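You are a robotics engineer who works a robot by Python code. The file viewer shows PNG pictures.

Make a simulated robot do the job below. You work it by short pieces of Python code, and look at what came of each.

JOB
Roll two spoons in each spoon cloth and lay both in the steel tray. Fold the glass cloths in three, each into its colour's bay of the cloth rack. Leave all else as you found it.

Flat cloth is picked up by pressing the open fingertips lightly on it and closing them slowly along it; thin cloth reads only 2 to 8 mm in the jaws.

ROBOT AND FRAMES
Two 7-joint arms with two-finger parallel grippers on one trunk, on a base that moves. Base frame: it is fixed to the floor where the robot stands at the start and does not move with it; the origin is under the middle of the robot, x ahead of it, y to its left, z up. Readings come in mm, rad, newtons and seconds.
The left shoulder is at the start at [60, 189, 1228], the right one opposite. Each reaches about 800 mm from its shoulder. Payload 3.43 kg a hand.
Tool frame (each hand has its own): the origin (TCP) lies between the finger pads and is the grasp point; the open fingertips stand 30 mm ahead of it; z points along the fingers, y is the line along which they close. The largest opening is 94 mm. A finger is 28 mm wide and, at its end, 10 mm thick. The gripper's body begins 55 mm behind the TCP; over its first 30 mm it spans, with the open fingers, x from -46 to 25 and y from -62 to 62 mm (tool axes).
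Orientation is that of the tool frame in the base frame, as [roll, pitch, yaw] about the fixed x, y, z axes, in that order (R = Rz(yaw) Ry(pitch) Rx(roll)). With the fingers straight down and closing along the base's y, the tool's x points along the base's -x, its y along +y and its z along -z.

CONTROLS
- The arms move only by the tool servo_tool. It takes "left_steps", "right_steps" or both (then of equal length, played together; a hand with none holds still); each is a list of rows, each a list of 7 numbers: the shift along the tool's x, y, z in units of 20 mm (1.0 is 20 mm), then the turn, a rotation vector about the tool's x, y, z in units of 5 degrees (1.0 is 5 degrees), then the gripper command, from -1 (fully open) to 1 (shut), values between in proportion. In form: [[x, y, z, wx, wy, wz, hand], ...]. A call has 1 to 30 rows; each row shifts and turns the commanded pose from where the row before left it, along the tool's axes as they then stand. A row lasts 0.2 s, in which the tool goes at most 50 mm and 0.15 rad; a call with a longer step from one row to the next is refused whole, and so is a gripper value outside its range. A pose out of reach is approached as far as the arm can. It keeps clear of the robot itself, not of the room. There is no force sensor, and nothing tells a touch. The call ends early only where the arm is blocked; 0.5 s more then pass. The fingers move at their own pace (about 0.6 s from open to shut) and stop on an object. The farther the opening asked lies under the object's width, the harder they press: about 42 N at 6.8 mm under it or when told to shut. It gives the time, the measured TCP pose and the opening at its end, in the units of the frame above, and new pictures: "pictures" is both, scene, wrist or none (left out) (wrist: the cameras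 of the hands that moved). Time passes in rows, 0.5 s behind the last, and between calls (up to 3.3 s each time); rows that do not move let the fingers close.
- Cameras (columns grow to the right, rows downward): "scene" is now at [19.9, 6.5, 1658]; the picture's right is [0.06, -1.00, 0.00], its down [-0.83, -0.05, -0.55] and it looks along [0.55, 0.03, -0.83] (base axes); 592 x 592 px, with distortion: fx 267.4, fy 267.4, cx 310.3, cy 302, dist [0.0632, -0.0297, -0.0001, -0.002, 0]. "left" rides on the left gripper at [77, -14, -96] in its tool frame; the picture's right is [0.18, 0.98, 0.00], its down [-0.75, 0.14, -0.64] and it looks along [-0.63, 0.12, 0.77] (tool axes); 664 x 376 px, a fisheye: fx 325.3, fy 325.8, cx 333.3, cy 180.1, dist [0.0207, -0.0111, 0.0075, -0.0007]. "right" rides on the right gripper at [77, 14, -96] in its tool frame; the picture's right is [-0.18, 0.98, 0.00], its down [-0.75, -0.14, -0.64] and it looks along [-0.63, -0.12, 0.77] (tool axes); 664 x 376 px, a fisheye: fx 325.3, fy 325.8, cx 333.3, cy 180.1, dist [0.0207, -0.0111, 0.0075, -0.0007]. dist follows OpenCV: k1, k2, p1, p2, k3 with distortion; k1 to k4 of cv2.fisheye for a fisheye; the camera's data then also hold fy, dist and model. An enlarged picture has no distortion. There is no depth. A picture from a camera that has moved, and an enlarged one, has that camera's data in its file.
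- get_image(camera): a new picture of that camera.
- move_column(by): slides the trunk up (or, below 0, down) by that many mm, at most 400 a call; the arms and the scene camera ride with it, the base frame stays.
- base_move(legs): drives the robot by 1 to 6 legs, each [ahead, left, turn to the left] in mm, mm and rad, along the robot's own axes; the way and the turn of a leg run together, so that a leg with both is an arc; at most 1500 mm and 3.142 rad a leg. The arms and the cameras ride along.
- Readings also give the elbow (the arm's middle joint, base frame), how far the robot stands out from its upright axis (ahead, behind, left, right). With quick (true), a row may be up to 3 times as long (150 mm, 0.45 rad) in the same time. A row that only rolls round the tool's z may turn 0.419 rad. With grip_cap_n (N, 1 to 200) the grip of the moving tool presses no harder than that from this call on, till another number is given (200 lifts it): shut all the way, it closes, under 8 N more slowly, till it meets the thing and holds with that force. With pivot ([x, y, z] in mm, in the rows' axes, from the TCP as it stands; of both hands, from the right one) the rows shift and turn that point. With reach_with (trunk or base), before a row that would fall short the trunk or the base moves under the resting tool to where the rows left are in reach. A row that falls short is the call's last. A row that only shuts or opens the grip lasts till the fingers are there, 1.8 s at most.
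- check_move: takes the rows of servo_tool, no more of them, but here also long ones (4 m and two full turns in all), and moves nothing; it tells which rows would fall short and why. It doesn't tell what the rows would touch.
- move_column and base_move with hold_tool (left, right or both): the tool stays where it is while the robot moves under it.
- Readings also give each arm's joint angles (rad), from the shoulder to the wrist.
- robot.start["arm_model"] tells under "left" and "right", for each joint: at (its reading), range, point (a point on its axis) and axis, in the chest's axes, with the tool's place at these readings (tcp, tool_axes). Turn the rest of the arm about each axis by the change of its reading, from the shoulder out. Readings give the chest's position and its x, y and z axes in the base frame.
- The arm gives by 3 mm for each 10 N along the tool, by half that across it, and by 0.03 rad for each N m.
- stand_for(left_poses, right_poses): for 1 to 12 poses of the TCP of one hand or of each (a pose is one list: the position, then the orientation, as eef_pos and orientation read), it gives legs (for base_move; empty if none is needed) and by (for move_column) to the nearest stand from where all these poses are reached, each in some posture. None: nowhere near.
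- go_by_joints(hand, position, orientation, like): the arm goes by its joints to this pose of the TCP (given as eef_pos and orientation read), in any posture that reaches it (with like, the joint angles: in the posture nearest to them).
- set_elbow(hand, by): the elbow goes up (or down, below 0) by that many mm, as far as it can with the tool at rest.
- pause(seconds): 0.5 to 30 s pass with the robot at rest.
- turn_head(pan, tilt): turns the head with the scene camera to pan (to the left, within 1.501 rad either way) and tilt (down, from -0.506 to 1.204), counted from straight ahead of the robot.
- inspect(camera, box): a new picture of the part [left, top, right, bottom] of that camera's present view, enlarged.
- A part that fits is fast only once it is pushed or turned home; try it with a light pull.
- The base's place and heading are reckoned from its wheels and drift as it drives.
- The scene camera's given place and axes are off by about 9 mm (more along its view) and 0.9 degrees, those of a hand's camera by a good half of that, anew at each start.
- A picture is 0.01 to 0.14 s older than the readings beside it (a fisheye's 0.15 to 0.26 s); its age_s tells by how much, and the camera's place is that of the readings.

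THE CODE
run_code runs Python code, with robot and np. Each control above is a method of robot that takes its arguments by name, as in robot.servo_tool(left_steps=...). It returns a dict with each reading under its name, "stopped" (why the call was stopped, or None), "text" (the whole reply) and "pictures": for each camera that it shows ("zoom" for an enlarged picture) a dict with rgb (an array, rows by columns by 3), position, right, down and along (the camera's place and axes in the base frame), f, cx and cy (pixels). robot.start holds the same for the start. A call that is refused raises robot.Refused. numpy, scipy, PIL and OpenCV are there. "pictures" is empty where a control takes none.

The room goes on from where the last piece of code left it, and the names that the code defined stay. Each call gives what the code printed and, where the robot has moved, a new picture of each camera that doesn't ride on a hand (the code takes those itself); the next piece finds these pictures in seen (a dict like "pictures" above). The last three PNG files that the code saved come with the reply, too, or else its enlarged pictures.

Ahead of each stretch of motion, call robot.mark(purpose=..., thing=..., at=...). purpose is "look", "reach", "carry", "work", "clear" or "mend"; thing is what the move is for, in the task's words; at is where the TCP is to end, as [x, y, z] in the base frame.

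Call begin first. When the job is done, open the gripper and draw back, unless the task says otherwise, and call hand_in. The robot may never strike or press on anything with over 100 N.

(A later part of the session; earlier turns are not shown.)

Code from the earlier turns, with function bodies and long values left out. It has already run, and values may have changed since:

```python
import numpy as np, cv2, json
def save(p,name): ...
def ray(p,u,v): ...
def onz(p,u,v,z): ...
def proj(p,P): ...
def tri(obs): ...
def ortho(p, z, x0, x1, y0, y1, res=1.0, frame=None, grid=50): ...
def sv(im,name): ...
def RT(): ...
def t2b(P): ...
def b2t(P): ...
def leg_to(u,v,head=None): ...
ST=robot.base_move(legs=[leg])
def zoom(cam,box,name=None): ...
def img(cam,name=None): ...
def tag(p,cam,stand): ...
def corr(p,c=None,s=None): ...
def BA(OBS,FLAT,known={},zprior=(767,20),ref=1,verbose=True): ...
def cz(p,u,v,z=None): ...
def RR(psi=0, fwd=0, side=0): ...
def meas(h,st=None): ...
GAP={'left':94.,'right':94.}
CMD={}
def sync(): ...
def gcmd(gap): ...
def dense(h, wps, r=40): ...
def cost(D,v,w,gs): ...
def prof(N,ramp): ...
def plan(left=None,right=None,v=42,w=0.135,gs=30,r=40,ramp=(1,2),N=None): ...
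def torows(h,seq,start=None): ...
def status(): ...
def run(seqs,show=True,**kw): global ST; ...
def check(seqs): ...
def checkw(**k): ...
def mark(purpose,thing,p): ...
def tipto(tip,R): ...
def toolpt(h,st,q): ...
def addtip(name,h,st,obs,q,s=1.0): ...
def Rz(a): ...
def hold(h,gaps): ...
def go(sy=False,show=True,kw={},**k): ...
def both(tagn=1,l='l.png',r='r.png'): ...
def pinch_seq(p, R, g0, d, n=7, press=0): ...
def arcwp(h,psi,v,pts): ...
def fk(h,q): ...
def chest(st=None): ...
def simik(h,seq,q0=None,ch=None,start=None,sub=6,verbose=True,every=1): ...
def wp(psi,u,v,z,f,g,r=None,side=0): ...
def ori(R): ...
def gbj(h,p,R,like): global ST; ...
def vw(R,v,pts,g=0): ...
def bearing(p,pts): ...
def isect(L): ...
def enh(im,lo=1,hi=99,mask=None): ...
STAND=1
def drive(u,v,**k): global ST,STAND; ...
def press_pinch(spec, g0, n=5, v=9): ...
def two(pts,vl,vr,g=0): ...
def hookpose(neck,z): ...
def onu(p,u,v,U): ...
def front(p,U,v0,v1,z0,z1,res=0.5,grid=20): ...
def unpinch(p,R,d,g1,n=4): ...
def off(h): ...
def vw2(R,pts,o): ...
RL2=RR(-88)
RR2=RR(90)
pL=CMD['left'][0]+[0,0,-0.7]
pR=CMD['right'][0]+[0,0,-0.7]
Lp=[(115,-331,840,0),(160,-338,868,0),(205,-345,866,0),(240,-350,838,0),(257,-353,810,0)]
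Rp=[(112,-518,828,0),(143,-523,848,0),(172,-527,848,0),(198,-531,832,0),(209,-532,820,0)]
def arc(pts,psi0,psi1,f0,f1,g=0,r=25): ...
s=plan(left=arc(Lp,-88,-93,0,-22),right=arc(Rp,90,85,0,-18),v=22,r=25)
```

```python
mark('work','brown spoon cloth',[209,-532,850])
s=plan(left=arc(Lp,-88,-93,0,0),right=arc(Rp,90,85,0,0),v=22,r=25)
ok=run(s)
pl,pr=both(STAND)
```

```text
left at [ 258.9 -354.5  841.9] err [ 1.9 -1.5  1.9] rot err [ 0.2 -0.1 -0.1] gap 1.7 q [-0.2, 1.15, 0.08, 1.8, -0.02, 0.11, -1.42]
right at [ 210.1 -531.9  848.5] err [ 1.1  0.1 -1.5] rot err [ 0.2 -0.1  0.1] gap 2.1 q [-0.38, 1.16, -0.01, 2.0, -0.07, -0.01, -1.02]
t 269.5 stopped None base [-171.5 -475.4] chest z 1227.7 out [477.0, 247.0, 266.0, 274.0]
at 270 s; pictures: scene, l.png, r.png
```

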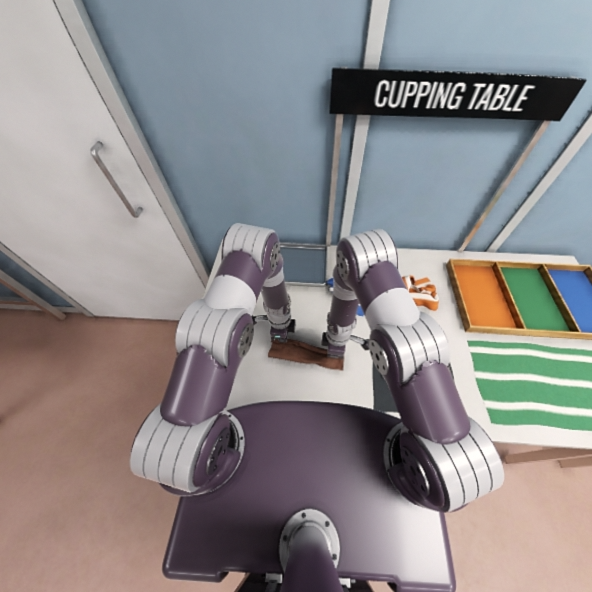

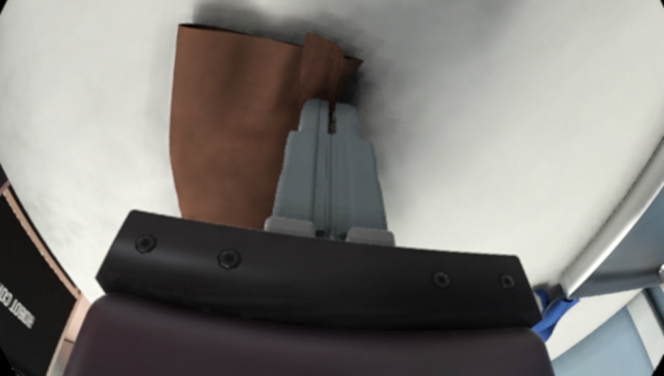

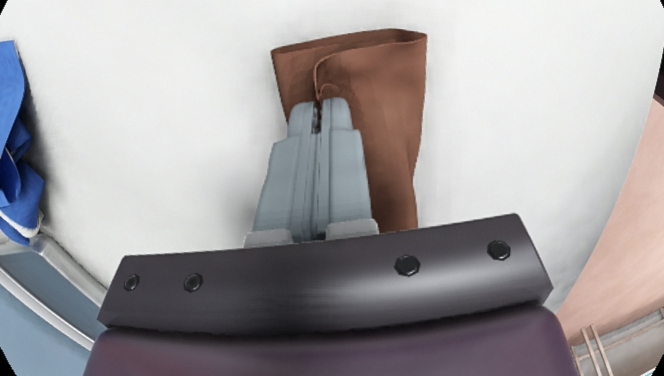

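```python
a=ortho(corr(pl),808,120,320,-420,-280,res=0.4,frame=t2b,grid=20)
b=ortho(corr(pr),808,120,320,-600,-460,res=0.4,frame=t2b,grid=20)
sv(np.hstack([a,b]),'o.png')
z=tag(zoom('scene',[250,300,370,400],'z.png'),'scene',STAND)
sv(ortho(corr(z),808,100,320,-620,-260,res=0.5,frame=t2b,grid=20),'o2.png')
```

```text
at 270 s; pictures: o.png, z.png, o2.png
```

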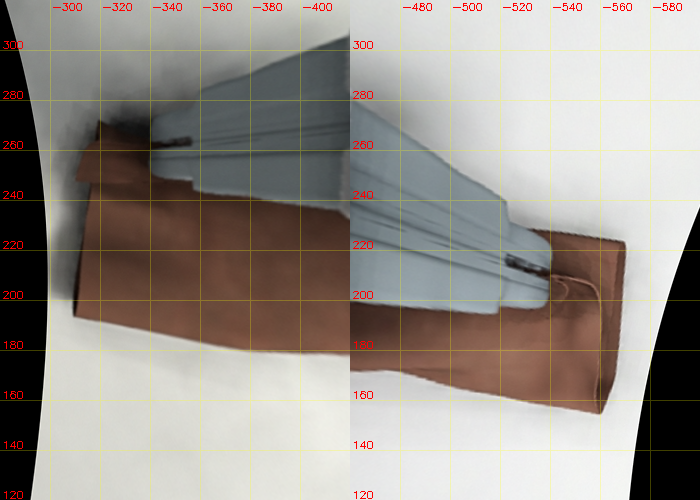

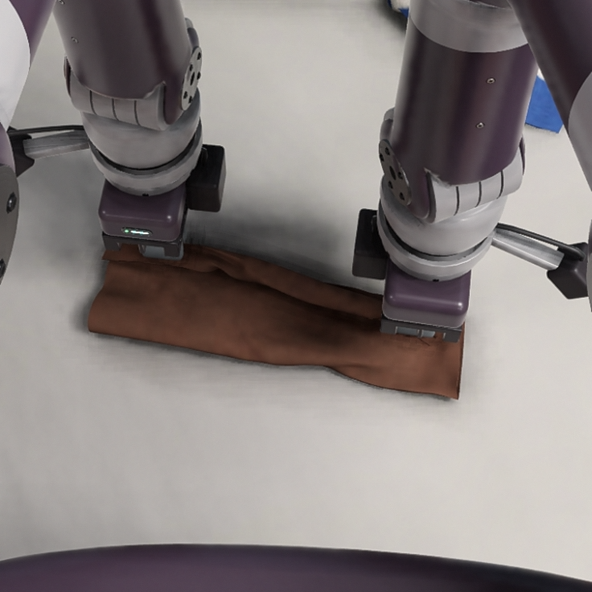

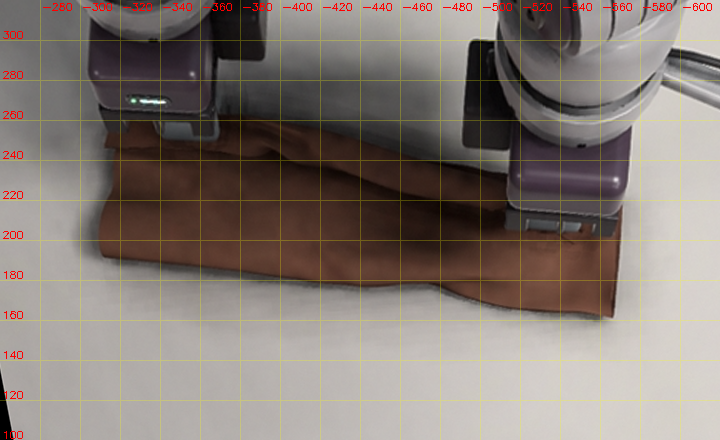

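```python
mark('reach','brown spoon roll',[190,-558,866])
cl,cr=CMD['left'][0],CMD['right'][0]
RL3,RR3=RR(-99),RR(81)
s0={'left':[(cl,CMD['left'][1],14),(cl+[2,0,3],CMD['left'][1],16)],'right':[(cr,CMD['right'][1],14),(cr+[2,0,3],CMD['right'][1],16)]}
old={h:CMD[h] for h in CMD}; oldg=dict(GAP)
for h in s0: CMD[h]=s0[h][-1][:2]; GAP[h]=16
s=plan(left=[(cl+[3,2,32],None,22,15),([232,-322,872],RL3,90)],right=[(cr+[3,-2,26],None,22,15),([191,-556,872],RR3,88)],v=25,gs=30)
CMD.update(old);GAP.update(oldg)
s={h:s0[h]+s[h] for h in s}
for h in s: simik(h,s[h],every=3)
ok=run(s)
pl,pr=both(STAND)
```

```text
l 0 [257.0, -353.0, 840.0] [-0.19, 1.16, 0.08, 1.79, 0.0, 0.11, -1.45] 
l 3 [254.0, -345.0, 871.0] [-0.17, 1.07, 0.07, 1.87, 0.0, 0.13, -1.48] 
l 6 [232.0, -322.0, 872.0] [-0.11, 1.03, 0.11, 1.95, 0.01, 0.05, -1.63] 
r 0 [209.0, -532.0, 850.0] [-0.39, 1.13, 0.04, 1.96, -0.12, 0.01, -0.97] 
r 3 [206.0, -540.0, 874.0] [-0.37, 1.07, 0.01, 2.04, -0.07, 0.02, -1.03] 
r 6 [191.0, -556.0, 872.0] [-0.34, 0.83, 0.44, 1.86, -0.22, 0.01, -0.85] 
left at [ 233.6 -323.9  872.1] err [ 1.6 -1.9  0.1] rot err [ 0.  -0.1 -0.1] gap 90.3 q [-0.12, 1.02, 0.12, 1.95, -0.04, 0.05, -1.58]
right at [ 190.2 -554.7  871.7] err [-0.8  1.3 -0.3] rot err [ 0.1 -0.2 -0. ] gap 88.0 q [-0.34, 1.06, 0.01, 2.12, -0.03, -0.07, -1.04]
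t 272.0 stopped None base [-171.5 -475.4] chest z 1228.4 out [465.0, 247.0, 262.0, 272.0]
at 272 s; pictures: scene, l.png, r.png
```

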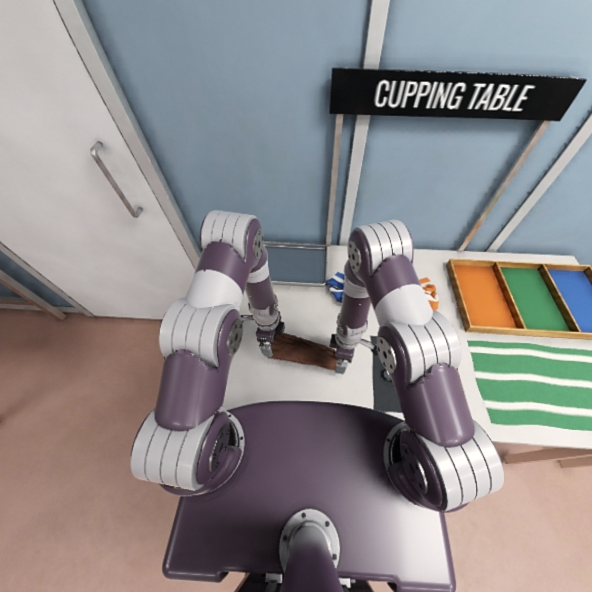

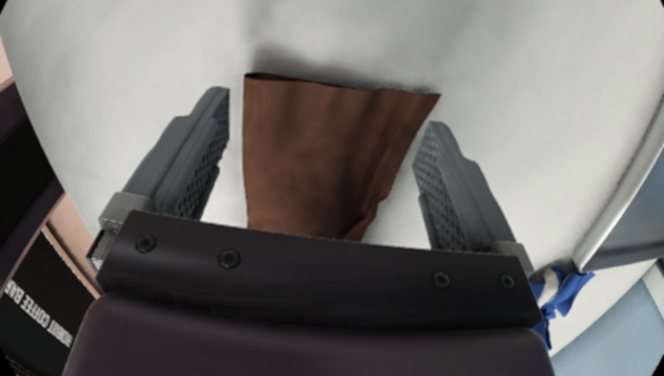

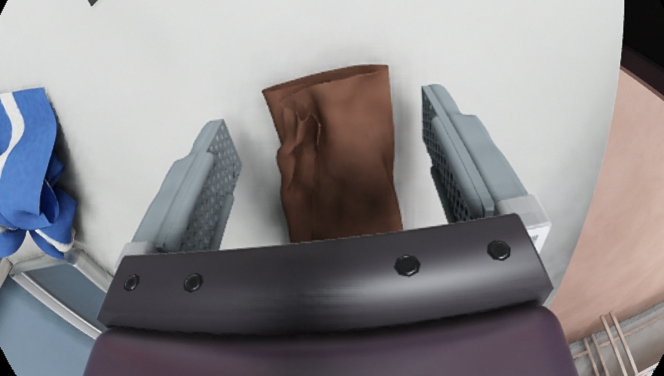

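```python
a=ortho(corr(pl),805,120,320,-420,-280,res=0.4,frame=t2b,grid=20)
b=ortho(corr(pr),805,120,320,-600,-460,res=0.4,frame=t2b,grid=20)
sv(np.hstack([a,b]),'o.png')
z=tag(zoom('scene',[250,300,370,400],'z.png'),'scene',STAND)
sv(ortho(corr(z),808,100,320,-620,-260,res=0.5,frame=t2b,grid=20),'o2.png')
```

```text
at 272 s; pictures: o.png, z.png, o2.png
```

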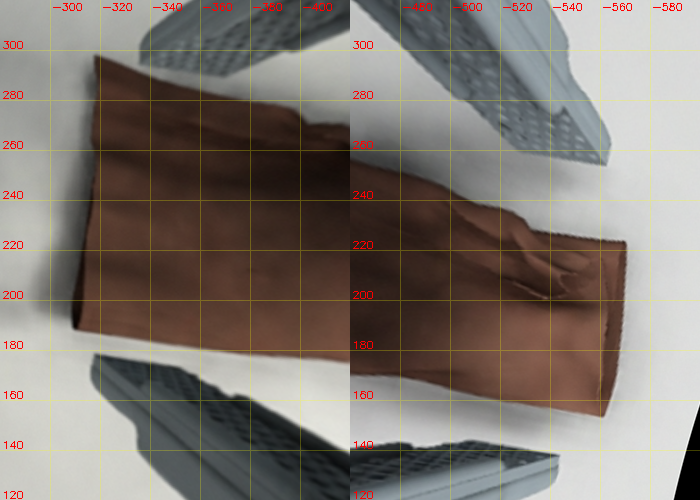

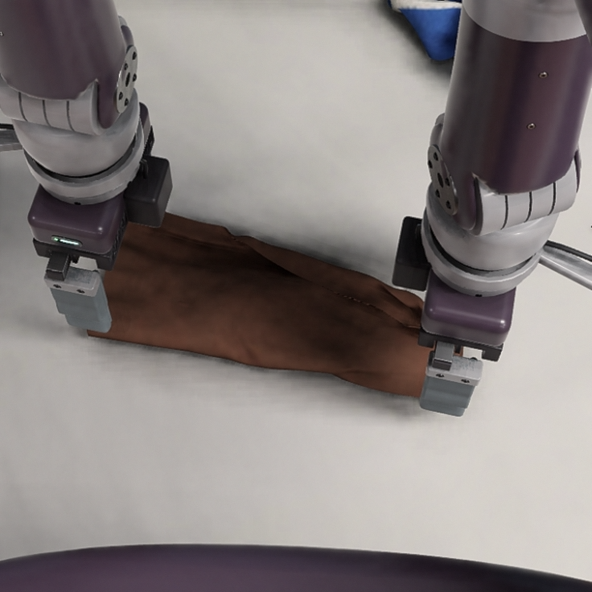

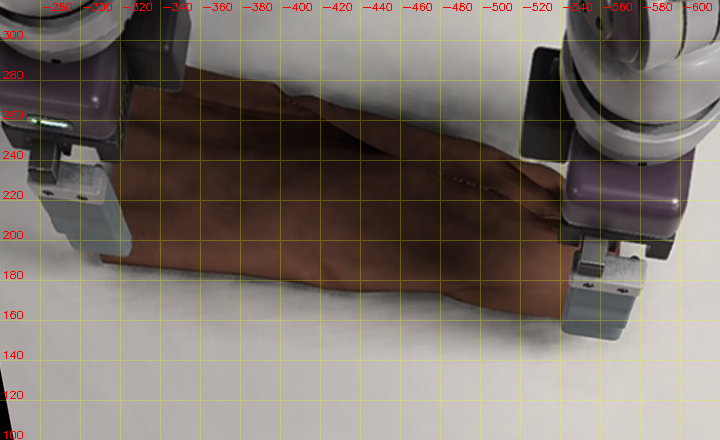

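```python
RL3,RR3=RR(-96),RR(82)
pL=np.array([219,-319.5,829.0]);pR=np.array([190,-562,829.3])
mark('reach','brown spoon roll',pR)
s=plan(left=[(pL+[0,0,22],RL3,78),(pL,RL3,78)],right=[(pR+[0,0,22],RR3,82),(pR,RR3,82)],v=12,r=10,ramp=(1,2))
ok=run(s)
pl,pr=both(STAND)
```

```text
left at [ 220.2 -319.8  830.6] err [ 1.2 -0.3  1.6] rot err [-0.2 -0.2 -0.2] gap 78.2 q [-0.12, 1.12, 0.17, 1.89, -0.02, -0.04, -1.55]
right at [ 189.7 -563.6  829.9] err [-0.3 -1.6  0.6] rot err [ 0.1  0.  -0.1] gap 82.1 q [-0.31, 1.18, 0.04, 2.03, -0.02, -0.12, -1.09]
t 273.5 stopped None base [-171.5 -475.5] chest z 1228.5 out [450.0, 247.0, 261.0, 271.0]
at 274 s; pictures: scene, l.png, r.png
```

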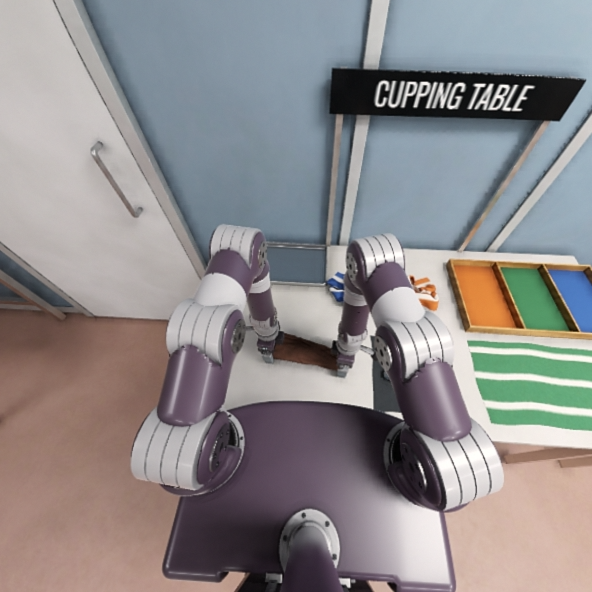

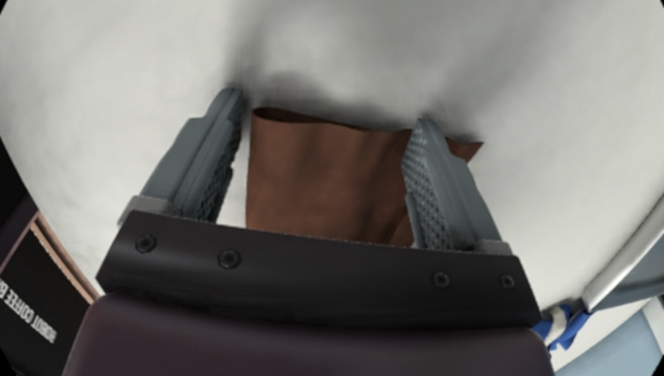

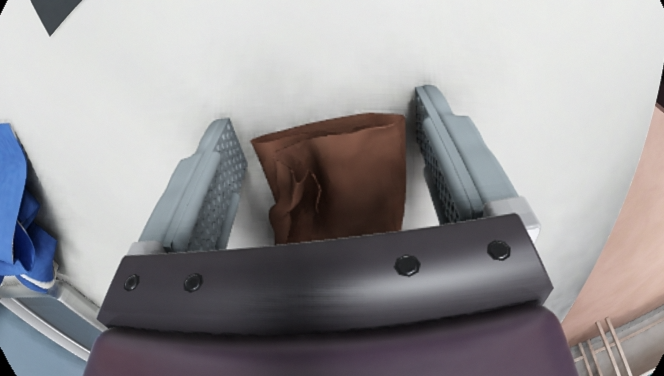

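```python
a=ortho(corr(pl),802,140,300,-380,-280,res=0.25,frame=t2b,grid=10)
b=ortho(corr(pr),802,110,270,-600,-500,res=0.25,frame=t2b,grid=10)
sv(np.hstack([a,b]),'o.png')
```

```text
at 274 s; pictures: o.png
```

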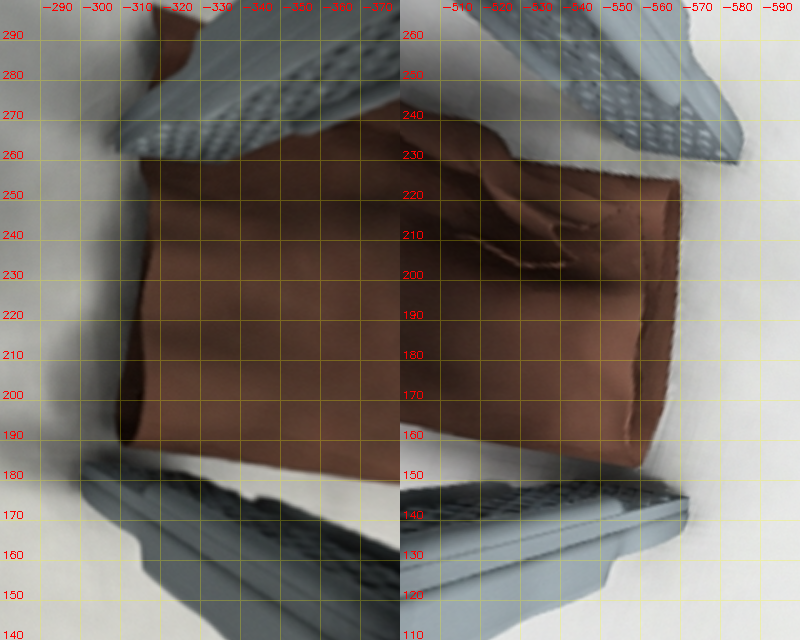

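```python
mark('reach','brown spoon roll',[190,-554,829])
ax=np.array([0.13,0.99,0])
L=[];Rr_=[]
n=9
for i in range(1,n+1):
    f=i/n
    L.append((pL-ax*4*f+[0,0,-0.3],RL3,78*(1-f)))
    Rr_.append((pR+ax*(4+4*f)+[0,0,-0.8],RR3,82*(1-f)))
L.append(L[-1]);Rr_.append(Rr_[-1])
ok=run({'left':L,'right':Rr_})
pl,pr=both(STAND)
```

```text
STOPPED time_s: 274.3
left_eef_pos: [575.5, 86.0, 830.6]
left_orientation: [3.131, 0.002, 1.807]
left_finger_gap: 60.4
left_joint angles: [-0.117, 1.115, 0.173, 1.895, -0.019, -0.058, -1.548]
left_elbow: [552.1, 80.7, 1308.1]
right_eef_pos: [628.2, -151.1, 830.0]
right_orientation: [3.139, 0.002, -1.37]
right_finger_gap: 63.9
right_joint angles: [-0.321, 1.183, 0.045, 2.028, -0.014, -0.115, -1.087]
right_elbow: [620.5, -152.8, 1310.8]
left joints allow a turn about the tool's z of: [4.189, -6.283]
right joints allow a turn about the tool's z of: [4.014, -1.92]
trunk travel left (down, up): [-801.0, 189.0]
robot x, y, heading: [258.5, -191.6, 0.35]
stands out: [449.0, 247.0, 262.0, 271.0]
chest position: [263.4, -188.2, 1228.3]
chest axes: [[0.9395, 0.3426, -0.0022], [-0.3426, 0.9395, -0.0002], [0.002, 0.0009, 1.0]]
head pan, tilt: [0.063, 0.981]
stopped in row 2 (right hand): the arm was blocked; the commanded pose is now the measured one
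at 274 s; pictures: scene, l.png, r.png
```

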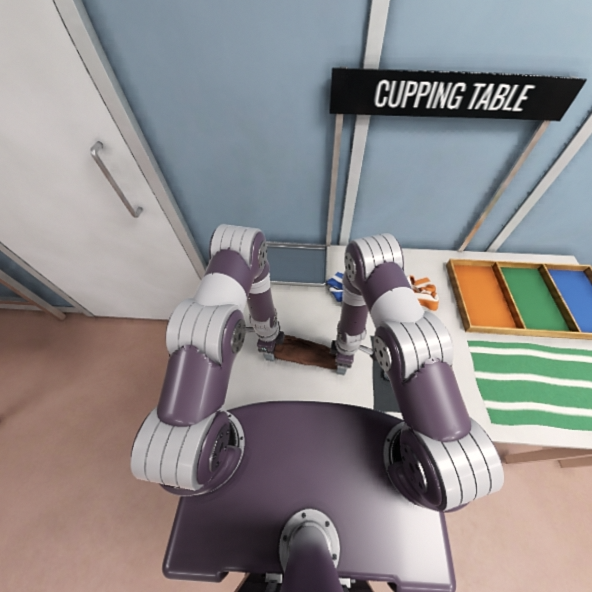

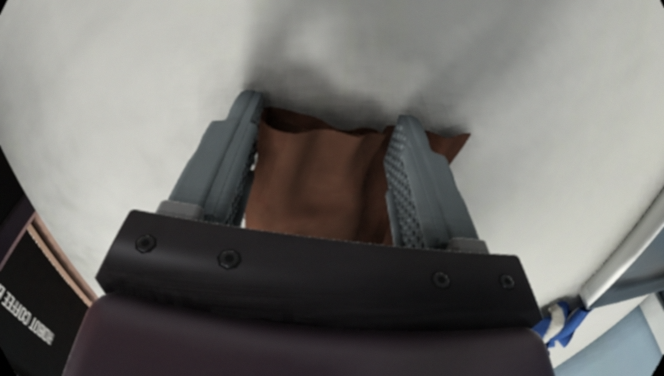

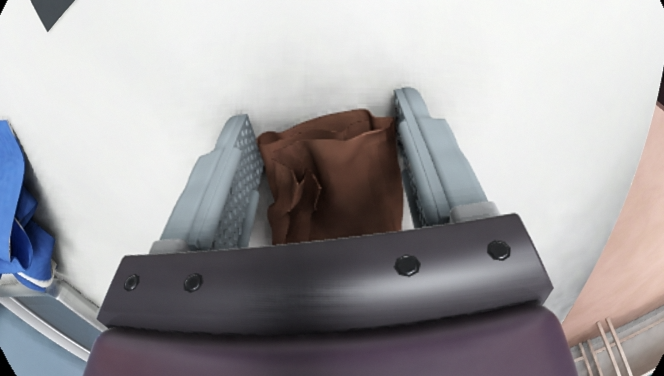

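```python
GAP['left']=60;GAP['right']=64
status()
pL,RL3=CMD['left'];pR,RR3=CMD['right']
L=[];Rr_=[]
n=7
for i in range(1,n+1):
    f=i/n
    L.append((pL-ax*3*f+[0,0,-0.3],RL3,60*(1-f)))
    Rr_.append((pR+ax*(4*f)+[0,0,0.2],RR3,64*(1-f)))
L.append(L[-1]);Rr_.append(Rr_[-1])
ok=run({'left':L,'right':Rr_})
pl,pr=both(STAND)
```

```text
left at [ 220.3 -320.2  830.6] err [0. 0. 0.] rot err [0. 0. 0.] gap 60.4 q [-0.12, 1.12, 0.17, 1.9, -0.02, -0.06, -1.55]
right at [ 190.4 -561.3  830. ] err [0. 0. 0.] rot err [0. 0. 0.] gap 63.9 q [-0.32, 1.18, 0.04, 2.03, -0.01, -0.12, -1.09]
t 274.3 stopped stopped in row 2 (right hand): the arm was blocked; the commanded pose is now the measured one base [-171.5 -475.4] chest z 1228.3 out [449.0, 247.0, 262.0, 271.0]
left at [ 220.2 -323.2  830.9] err [0.3 0.  0.6] rot err [-0.1 -0.2  0.2] gap 6.2 q [-0.12, 1.12, 0.17, 1.9, -0.06, -0.06, -1.5]
right at [ 192.  -557.3  829.9] err [ 1.1  0.  -0.3] rot err [-0.1  0.  -0. ] gap 6.0 q [-0.33, 1.18, 0.04, 2.02, -0.01, -0.11, -1.08]
t 282.3 stopped None base [-171.5 -475.4] chest z 1228.4 out [449.0, 247.0, 262.0, 272.0]
at 283 s; pictures: scene, l.png, r.png
```

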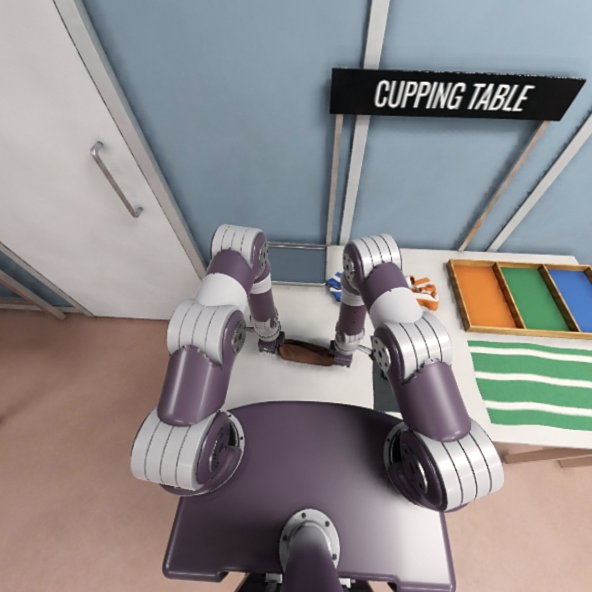

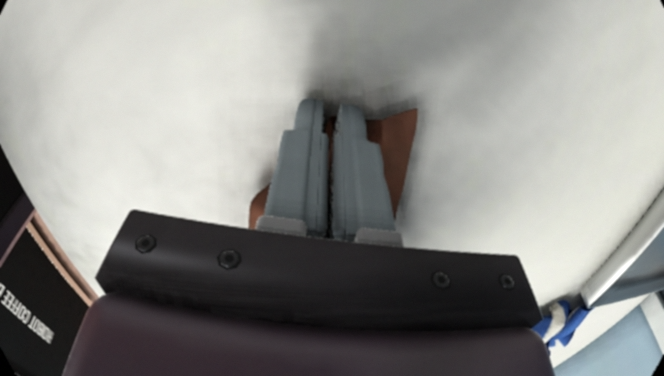

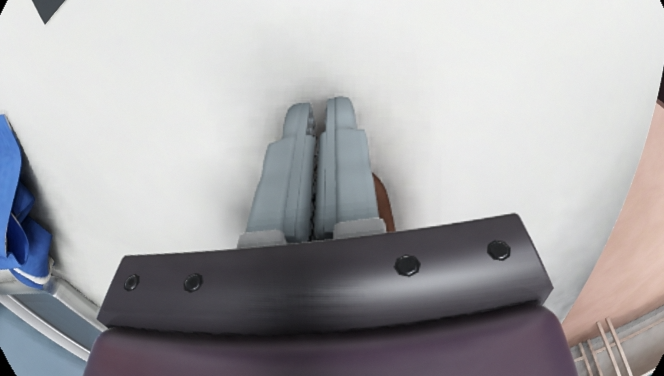

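```python
z=tag(zoom('scene',[255,305,365,395],'z.png'),'scene',STAND)
zl=zoom('left',[250,60,430,240],'zl.png'); zr=zoom('right',[230,60,410,240],'zr.png')
```

```text
at 287 s; pictures: z.png, zl.png, zr.png
```

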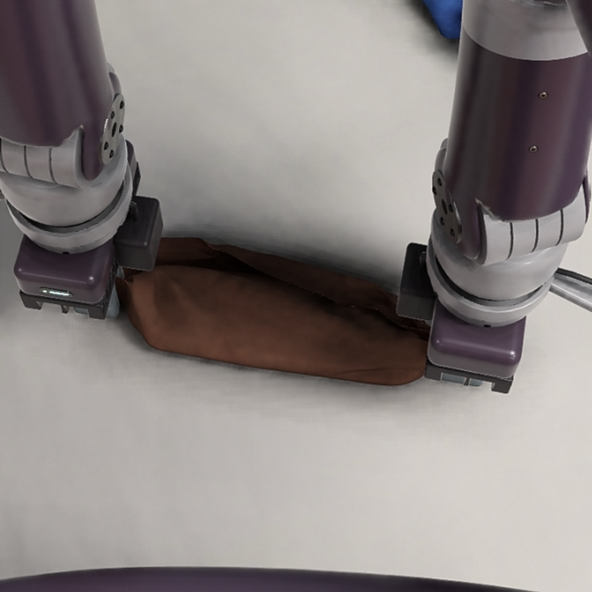

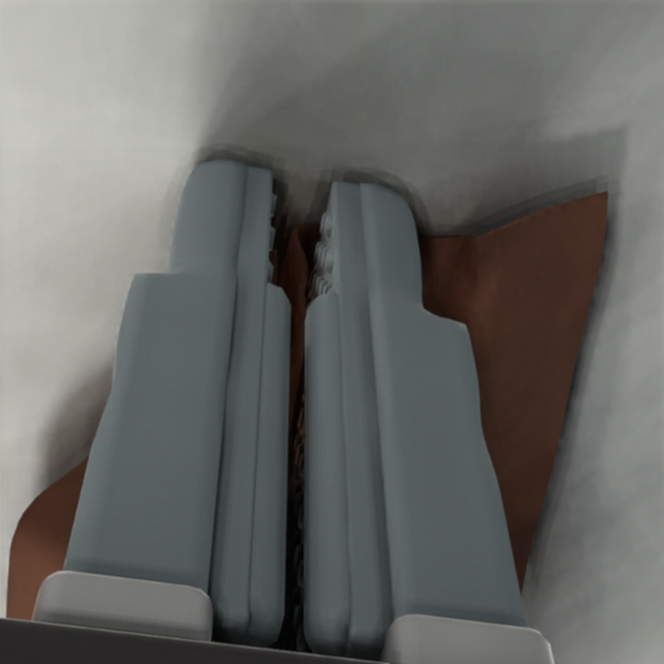

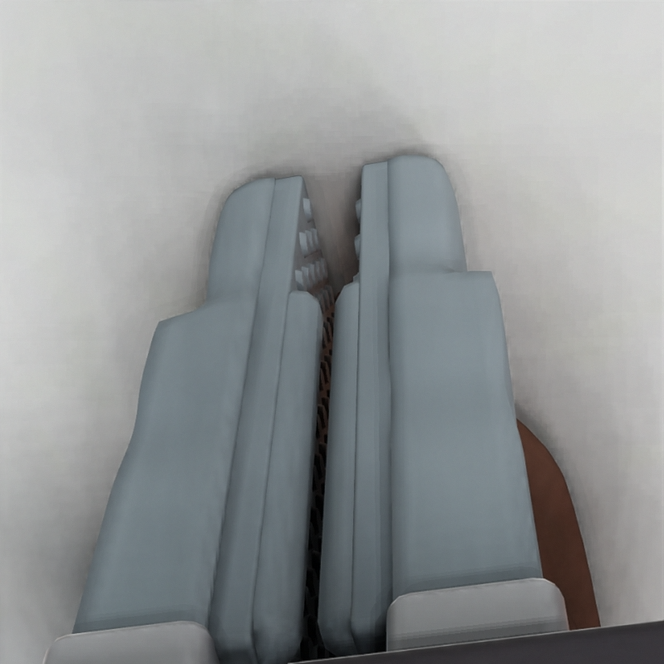

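```python
cl,cr=CMD['left'][0],CMD['right'][0]
mid=(cl+cr)/2; D=np.linalg.norm(cl-cr); print(mid,D)
def hands(mid,yaw,D,fwd=0,dl=0,dr=0,g=0,r=None):
    a=np.radians(yaw); e=np.array([-np.sin(a),np.cos(a),0])
    m=np.array(mid,float)
    return (m+e*D/2,RR(-90+yaw+dl,fwd),g,r),(m-e*D/2,RR(90+yaw+dr,fwd),g,r)
yaw0=-np.degrees(np.arctan2(cl[0]-cr[0],cl[1]-cr[1])); print(yaw0)
w1=hands(mid+[0,0,25],yaw0,D-1,dl=1,dr=-1,r=15); w2=hands(mid+[12,0,72],0,D-1,dl=1,dr=-1)
s=plan(left=[w1[0],w2[0]],right=[w1[1],w2[1]],v=14,ramp=(2,2))
for h in s: simik(h,s[h],every=2)
mark('carry','brown spoon roll',w2[1][0])
ok=run(s)
z=tag(zoom('scene',[255,295,365,385],'z.png'),'scene',STAND)
pl,pr=both(STAND)
```

```text
[ 205.4 -440.2  830.2] 235.8969071084096
-7.05143202822329
l 0 [220.0, -323.0, 834.0] [-0.12, 1.11, 0.17, 1.9, -0.05, -0.05, -1.51] 
l 2 [220.0, -324.0, 854.0] [-0.12, 1.06, 0.15, 1.94, -0.07, -0.01, -1.5] 
l 4 [219.0, -323.0, 878.0] [-0.12, 1.13, -0.14, 2.15, -0.17, -0.0, -1.34] 
l 6 [218.0, -323.0, 898.0] [-0.12, 1.11, -0.22, 2.23, 0.03, 0.03, -1.48] 
l 7 [217.0, -323.0, 902.0] [-0.12, 1.1, -0.22, 2.23, 0.02, 0.03, -1.46] 
r 0 [191.0, -557.0, 835.0] [-0.33, 1.18, 0.04, 2.02, -0.02, -0.1, -1.07] 
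r 2 [193.0, -557.0, 856.0] [-0.33, 1.11, 0.03, 2.07, 0.01, -0.07, -1.1] 
r 4 [205.0, -557.0, 879.0] [-0.32, 1.11, -0.1, 2.14, 0.14, -0.0, -1.31] 
r 6 [215.0, -558.0, 898.0] [-0.31, 1.12, -0.23, 2.19, -0.02, 0.06, -1.21] 
r 7 [217.0, -558.0, 902.0] [-0.31, 1.11, -0.23, 2.19, -0.01, 0.07, -1.23] 
left at [ 216.9 -322.5  902.2] err [-0.5  0.3 -0.1] rot err [-0.1  0.2  0. ] gap 6.2 q [-0.12, 0.89, 0.16, 2.04, 0.02, 0.05, -1.46]
right at [ 216.6 -557.5  902.9] err [-0.8  0.2  0.6] rot err [-0.2 -0.1 -0.1] gap 6.0 q [-0.31, 0.99, -0.02, 2.09, -0.04, 0.07, -1.2]
t 288.9 stopped None base [-171.5 -475.4] chest z 1228.4 out [435.0, 247.0, 262.0, 271.0]
at 289 s; pictures: scene, z.png, l.png, r.png
```

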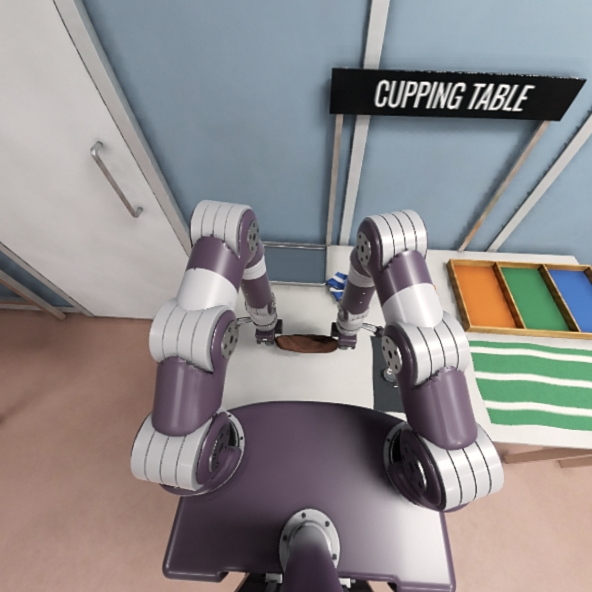

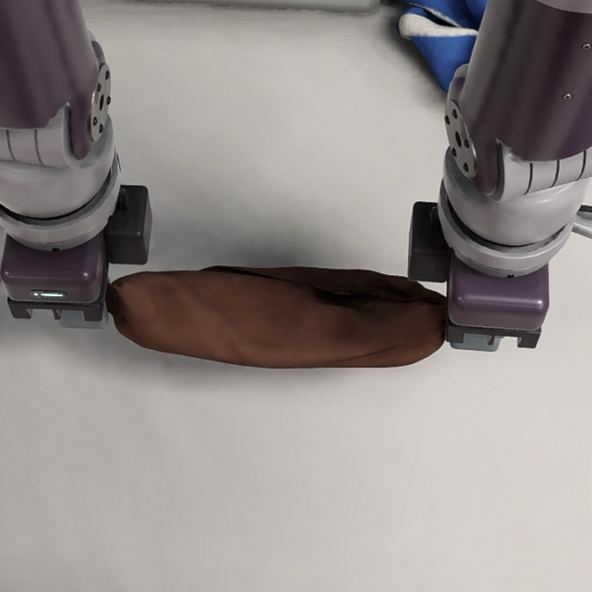

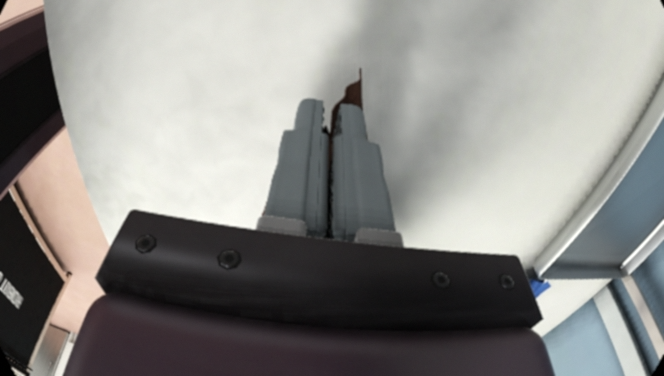

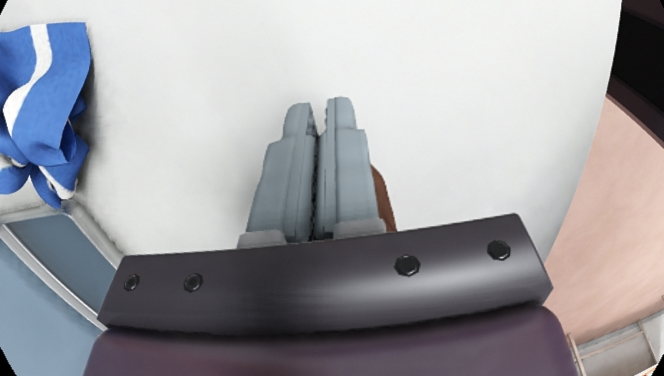

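```python
cp,cR=chest(); print(cp)
def simbase(h,seq,bu,bv,dz=0,every=1,q0=None,start=None):
    b=b2t(np.r_[ST['robot x, y, heading'][:2],0]); d=np.array([bu-b[0],bv-b[1],dz]); cp,cR=chest()
    st=(CMD[h][0]+d,CMD[h][1]) if start is None else start
    return simik(h,seq,ch=(cp+d,cR),start=st,every=every,q0=q0)
for f in (5,15):
    w1=hands([605,-333,900],0,D-1,fwd=f,dl=1,dr=-1); w2=hands([655,-333,836],0,D-1,fwd=f,dl=1,dr=-1)
    for i,h in enumerate(('left','right')): simbase(h,[w1[i],w2[i]],0,-340)
```

```text
[-165.8 -473.8 1228.4]
l 0 [605.0, -216.0, 900.0] [-0.13, 1.38, -0.14, 1.14, -0.02, 0.67, -1.42] 
l 1 [655.0, -216.0, 836.0] [-0.12, 1.85, -0.23, 0.69, -0.01, 0.91, -1.43] 98.9 mm 9.9 deg
r 0 [605.0, -450.0, 900.0] [-0.14, 1.44, -0.26, 1.21, -0.02, 0.67, -1.39] 
r 1 [655.0, -450.0, 836.0] [-0.13, 1.73, -0.27, 0.71, -0.02, 0.88, -1.41] 26.2 mm 0.0 deg
l 0 [605.0, -216.0, 900.0] [-0.14, 1.27, -0.07, 1.34, -0.1, 0.34, -1.33] 
l 1 [655.0, -216.0, 836.0] [-0.13, 1.68, -0.18, 0.8, -0.06, 0.58, -1.39] 
r 0 [605.0, -450.0, 900.0] [-0.15, 1.33, -0.21, 1.42, -0.13, 0.34, -1.28] 
r 1 [655.0, -450.0, 836.0] [-0.14, 1.72, -0.27, 0.87, -0.07, 0.57, -1.36]
at 289 s; pictures: none, as the robot has not moved
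```

```python
mark('carry','brown spoon roll',[388,-422,902])
drive(0,-340)
ps=tag(img('scene'),'scene',STAND)
z=tag(zoom('scene',[235,250,415,400],'z.png'),'scene',STAND)
sv(ortho(corr(z),821,470,770,-540,-130,res=0.5,frame=t2b,grid=20),'o2.png')
```

```text
[172.55326359820515, 134.0497636193823, 0.0]
left at [ 391.9 -177.8  902.9] err [0. 0. 0.] rot err [0. 0. 0.] gap 6.2 q [-0.13, 0.89, 0.16, 2.04, -0.01, 0.05, -1.43]
right at [ 393.3 -410.4  902.4] err [0. 0. 0.] rot err [0. 0. 0.] gap 6.0 q [-0.31, 0.99, -0.02, 2.09, -0.03, 0.07, -1.2]
t 296.4 stopped None base [   7.8 -331.9] chest z 1229.0 out [436.0, 250.0, 262.0, 271.0]
at 297 s; pictures: scene, z.png, o2.png
```

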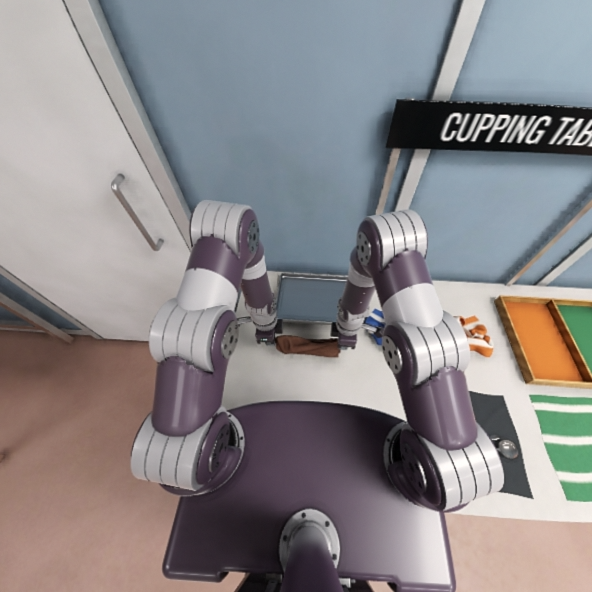

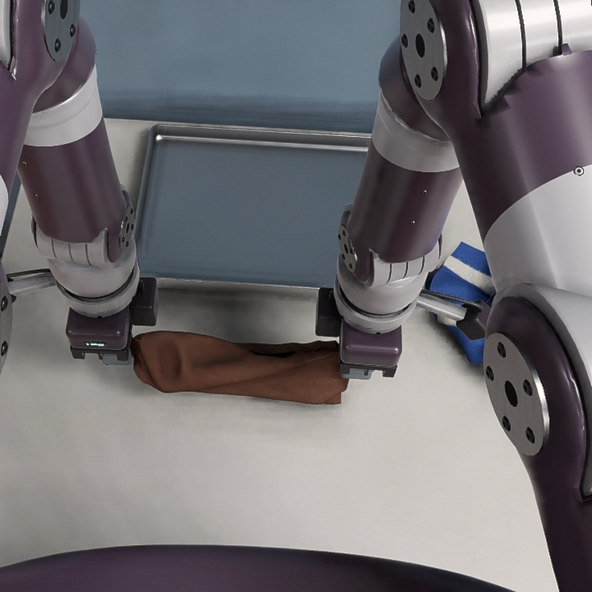

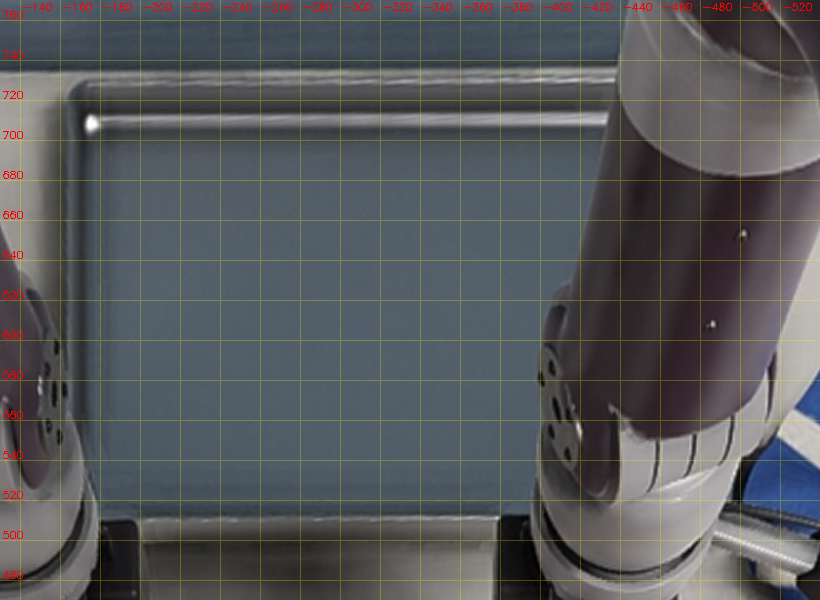

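```python
z=tag(zoom('scene',[262,305,362,385],'z.png'),'scene',STAND)
pl,pr=both(STAND)
```

```text
at 300 s; pictures: z.png, l.png, r.png
```

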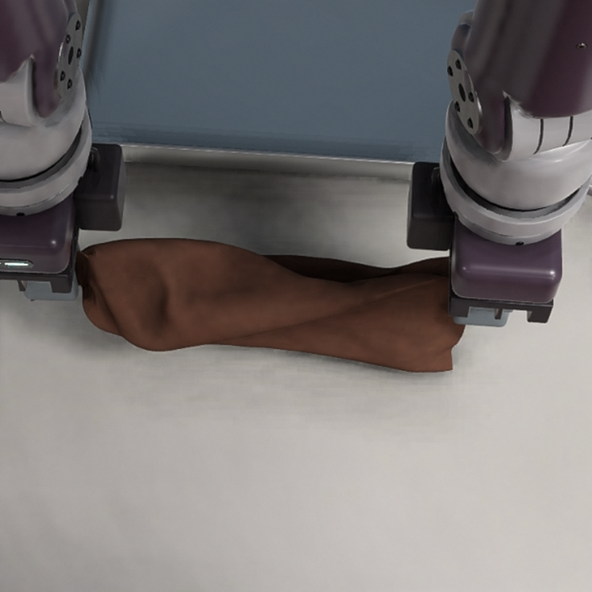

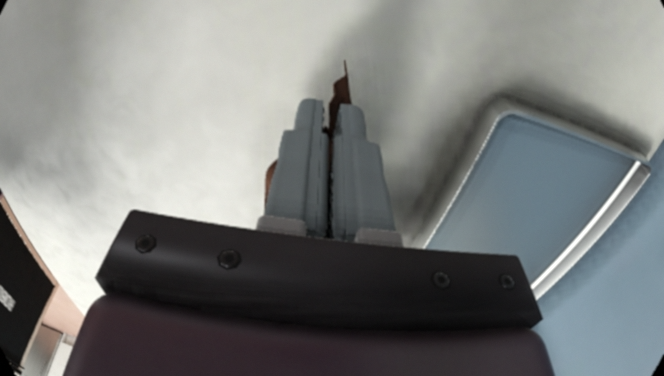

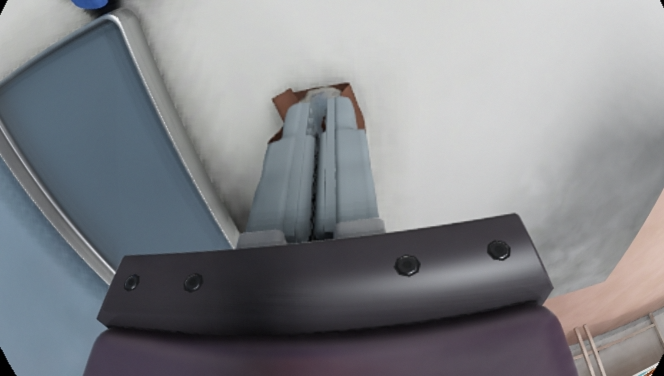

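```python
def hw(mid,D,fwd,dzr=0,r=None,yaw=0,g=0):
    l,r_=hands(mid,yaw,D,fwd=fwd,dl=1,dr=-1,r=r,g=g); return l,(r_[0]+[0,0,dzr],)+r_[1:]
W=[hw([415,-298,906],231,1,26,r=20),hw([585,-328,904],231,12,26,r=40),hw([640,-328,848],231,15,22,r=10),hw([648,-328,837],231,15,10)]
s=plan(left=[w[0] for w in W],right=[w[1] for w in W],v=28,ramp=(2,3))
for h in s: simik(h,s[h],every=3)
mark('carry','brown spoon roll',W[-1][1][0])
ok=run(s)
z=tag(zoom('scene',[255,250,365,340],'z.png'),'scene',STAND)
pl,pr=both(STAND)
```

```text
l 0 [400.0, -179.0, 904.0] [-0.12, 0.91, 0.15, 2.01, 0.01, 0.07, -1.45] 
l 3 [465.0, -191.0, 905.0] [-0.14, 0.99, 0.08, 1.83, -0.05, 0.17, -1.38] 
l 6 [538.0, -204.0, 905.0] [-0.15, 1.11, -0.0, 1.6, -0.08, 0.28, -1.34] 
l 9 [606.0, -212.0, 882.0] [-0.15, 1.33, -0.08, 1.28, -0.09, 0.38, -1.34] 
l 12 [644.0, -212.0, 842.0] [-0.15, 1.58, -0.15, 0.96, -0.07, 0.49, -1.36] 
l 13 [648.0, -212.0, 837.0] [-0.15, 1.62, -0.16, 0.9, -0.07, 0.52, -1.37] 
r 0 [399.0, -411.0, 910.0] [-0.31, 0.99, -0.03, 2.08, -0.04, 0.1, -1.2] 
r 3 [461.0, -422.0, 931.0] [-0.24, 1.0, -0.1, 1.96, -0.09, 0.22, -1.22] 
r 6 [540.0, -435.0, 931.0] [-0.18, 1.12, -0.16, 1.72, -0.1, 0.31, -1.27] 
r 9 [611.0, -443.0, 902.0] [-0.14, 1.35, -0.22, 1.39, -0.1, 0.39, -1.32] 
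r 12 [646.0, -444.0, 853.0] [-0.13, 1.59, -0.25, 1.07, -0.08, 0.47, -1.34] 
r 13 [648.0, -444.0, 847.0] [-0.13, 1.62, -0.25, 1.03, -0.08, 0.49, -1.34] 
left at [ 649.9 -211.9  837.2] err [1.9 0.6 0.2] rot err [ 0.2 -0.  -0. ] gap 6.2 q [-0.15, 1.59, -0.12, 0.9, -0.08, 0.52, -1.36]
right at [ 647.9 -443.9  848.3] err [-0.1 -0.4  1.3] rot err [0.3 0.2 0.1] gap 6.0 q [-0.13, 1.57, -0.2, 1.03, -0.07, 0.48, -1.35]
t 303.6 stopped None base [   7.8 -332. ] chest z 1227.9 out [677.0, 250.0, 263.0, 265.0]
at 304 s; pictures: scene, z.png, l.png, r.png
```

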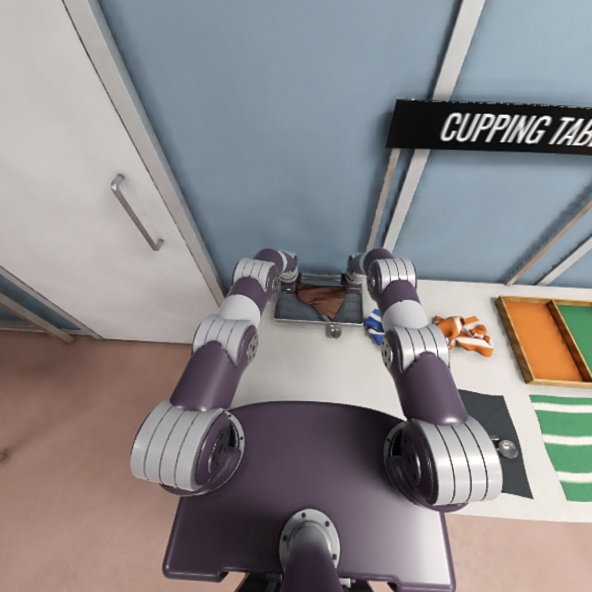

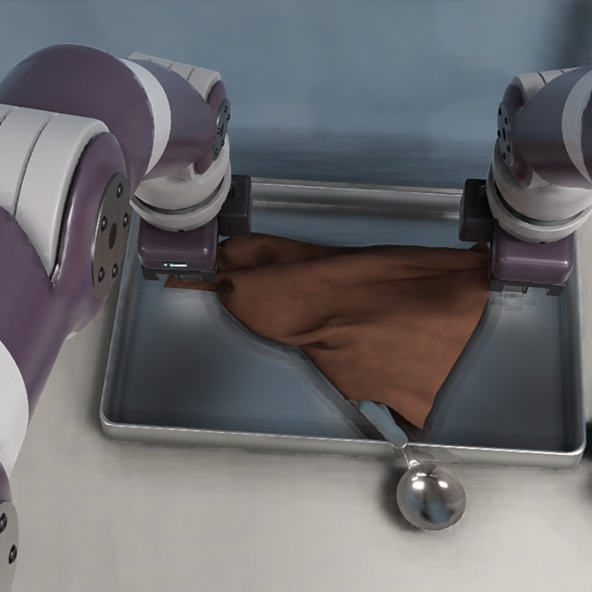

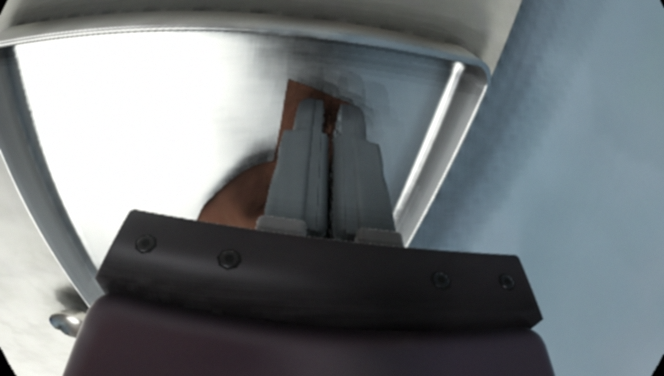

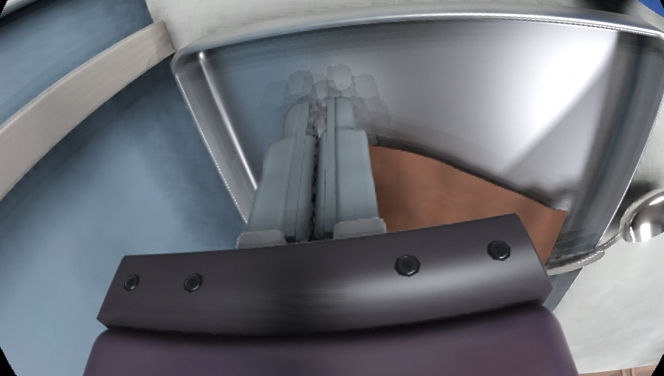

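```python
z=tag(zoom('scene',[265,262,375,350]),'scene',STAND)
sv(ortho(corr(z),806,420,760,-540,-130,res=0.5,frame=t2b,grid=20),'o2.png')
pl=tag(img('left'),'left',STAND)
sv(ortho(corr(pl),803,560,740,-280,-140,res=0.25,frame=t2b,grid=10),'o.png')
for f in (0,4,8):
    print(f); r=checkw(left=[(tipto([640,-200,803],RR(-90,f)),RR(-90,f))])
```

```text
0
left hand would fall short: row 1 (row 1: joint 6 at its end (1 is at the shoulder); short by 5.0 mm and 0.087 rad; no clear posture reaches the last pose from here; it does with the base 100.0 mm ahead and 0.0 to the left; it does with the tool turned by [0.175, -0.489, 0.0] rad about the base axes; with reach_with the robot looks for a place from which the rows are in reach)
4
every row is in reach
8
every row is in reach
at 308 s; pictures: scene, o2.png, o.png
```

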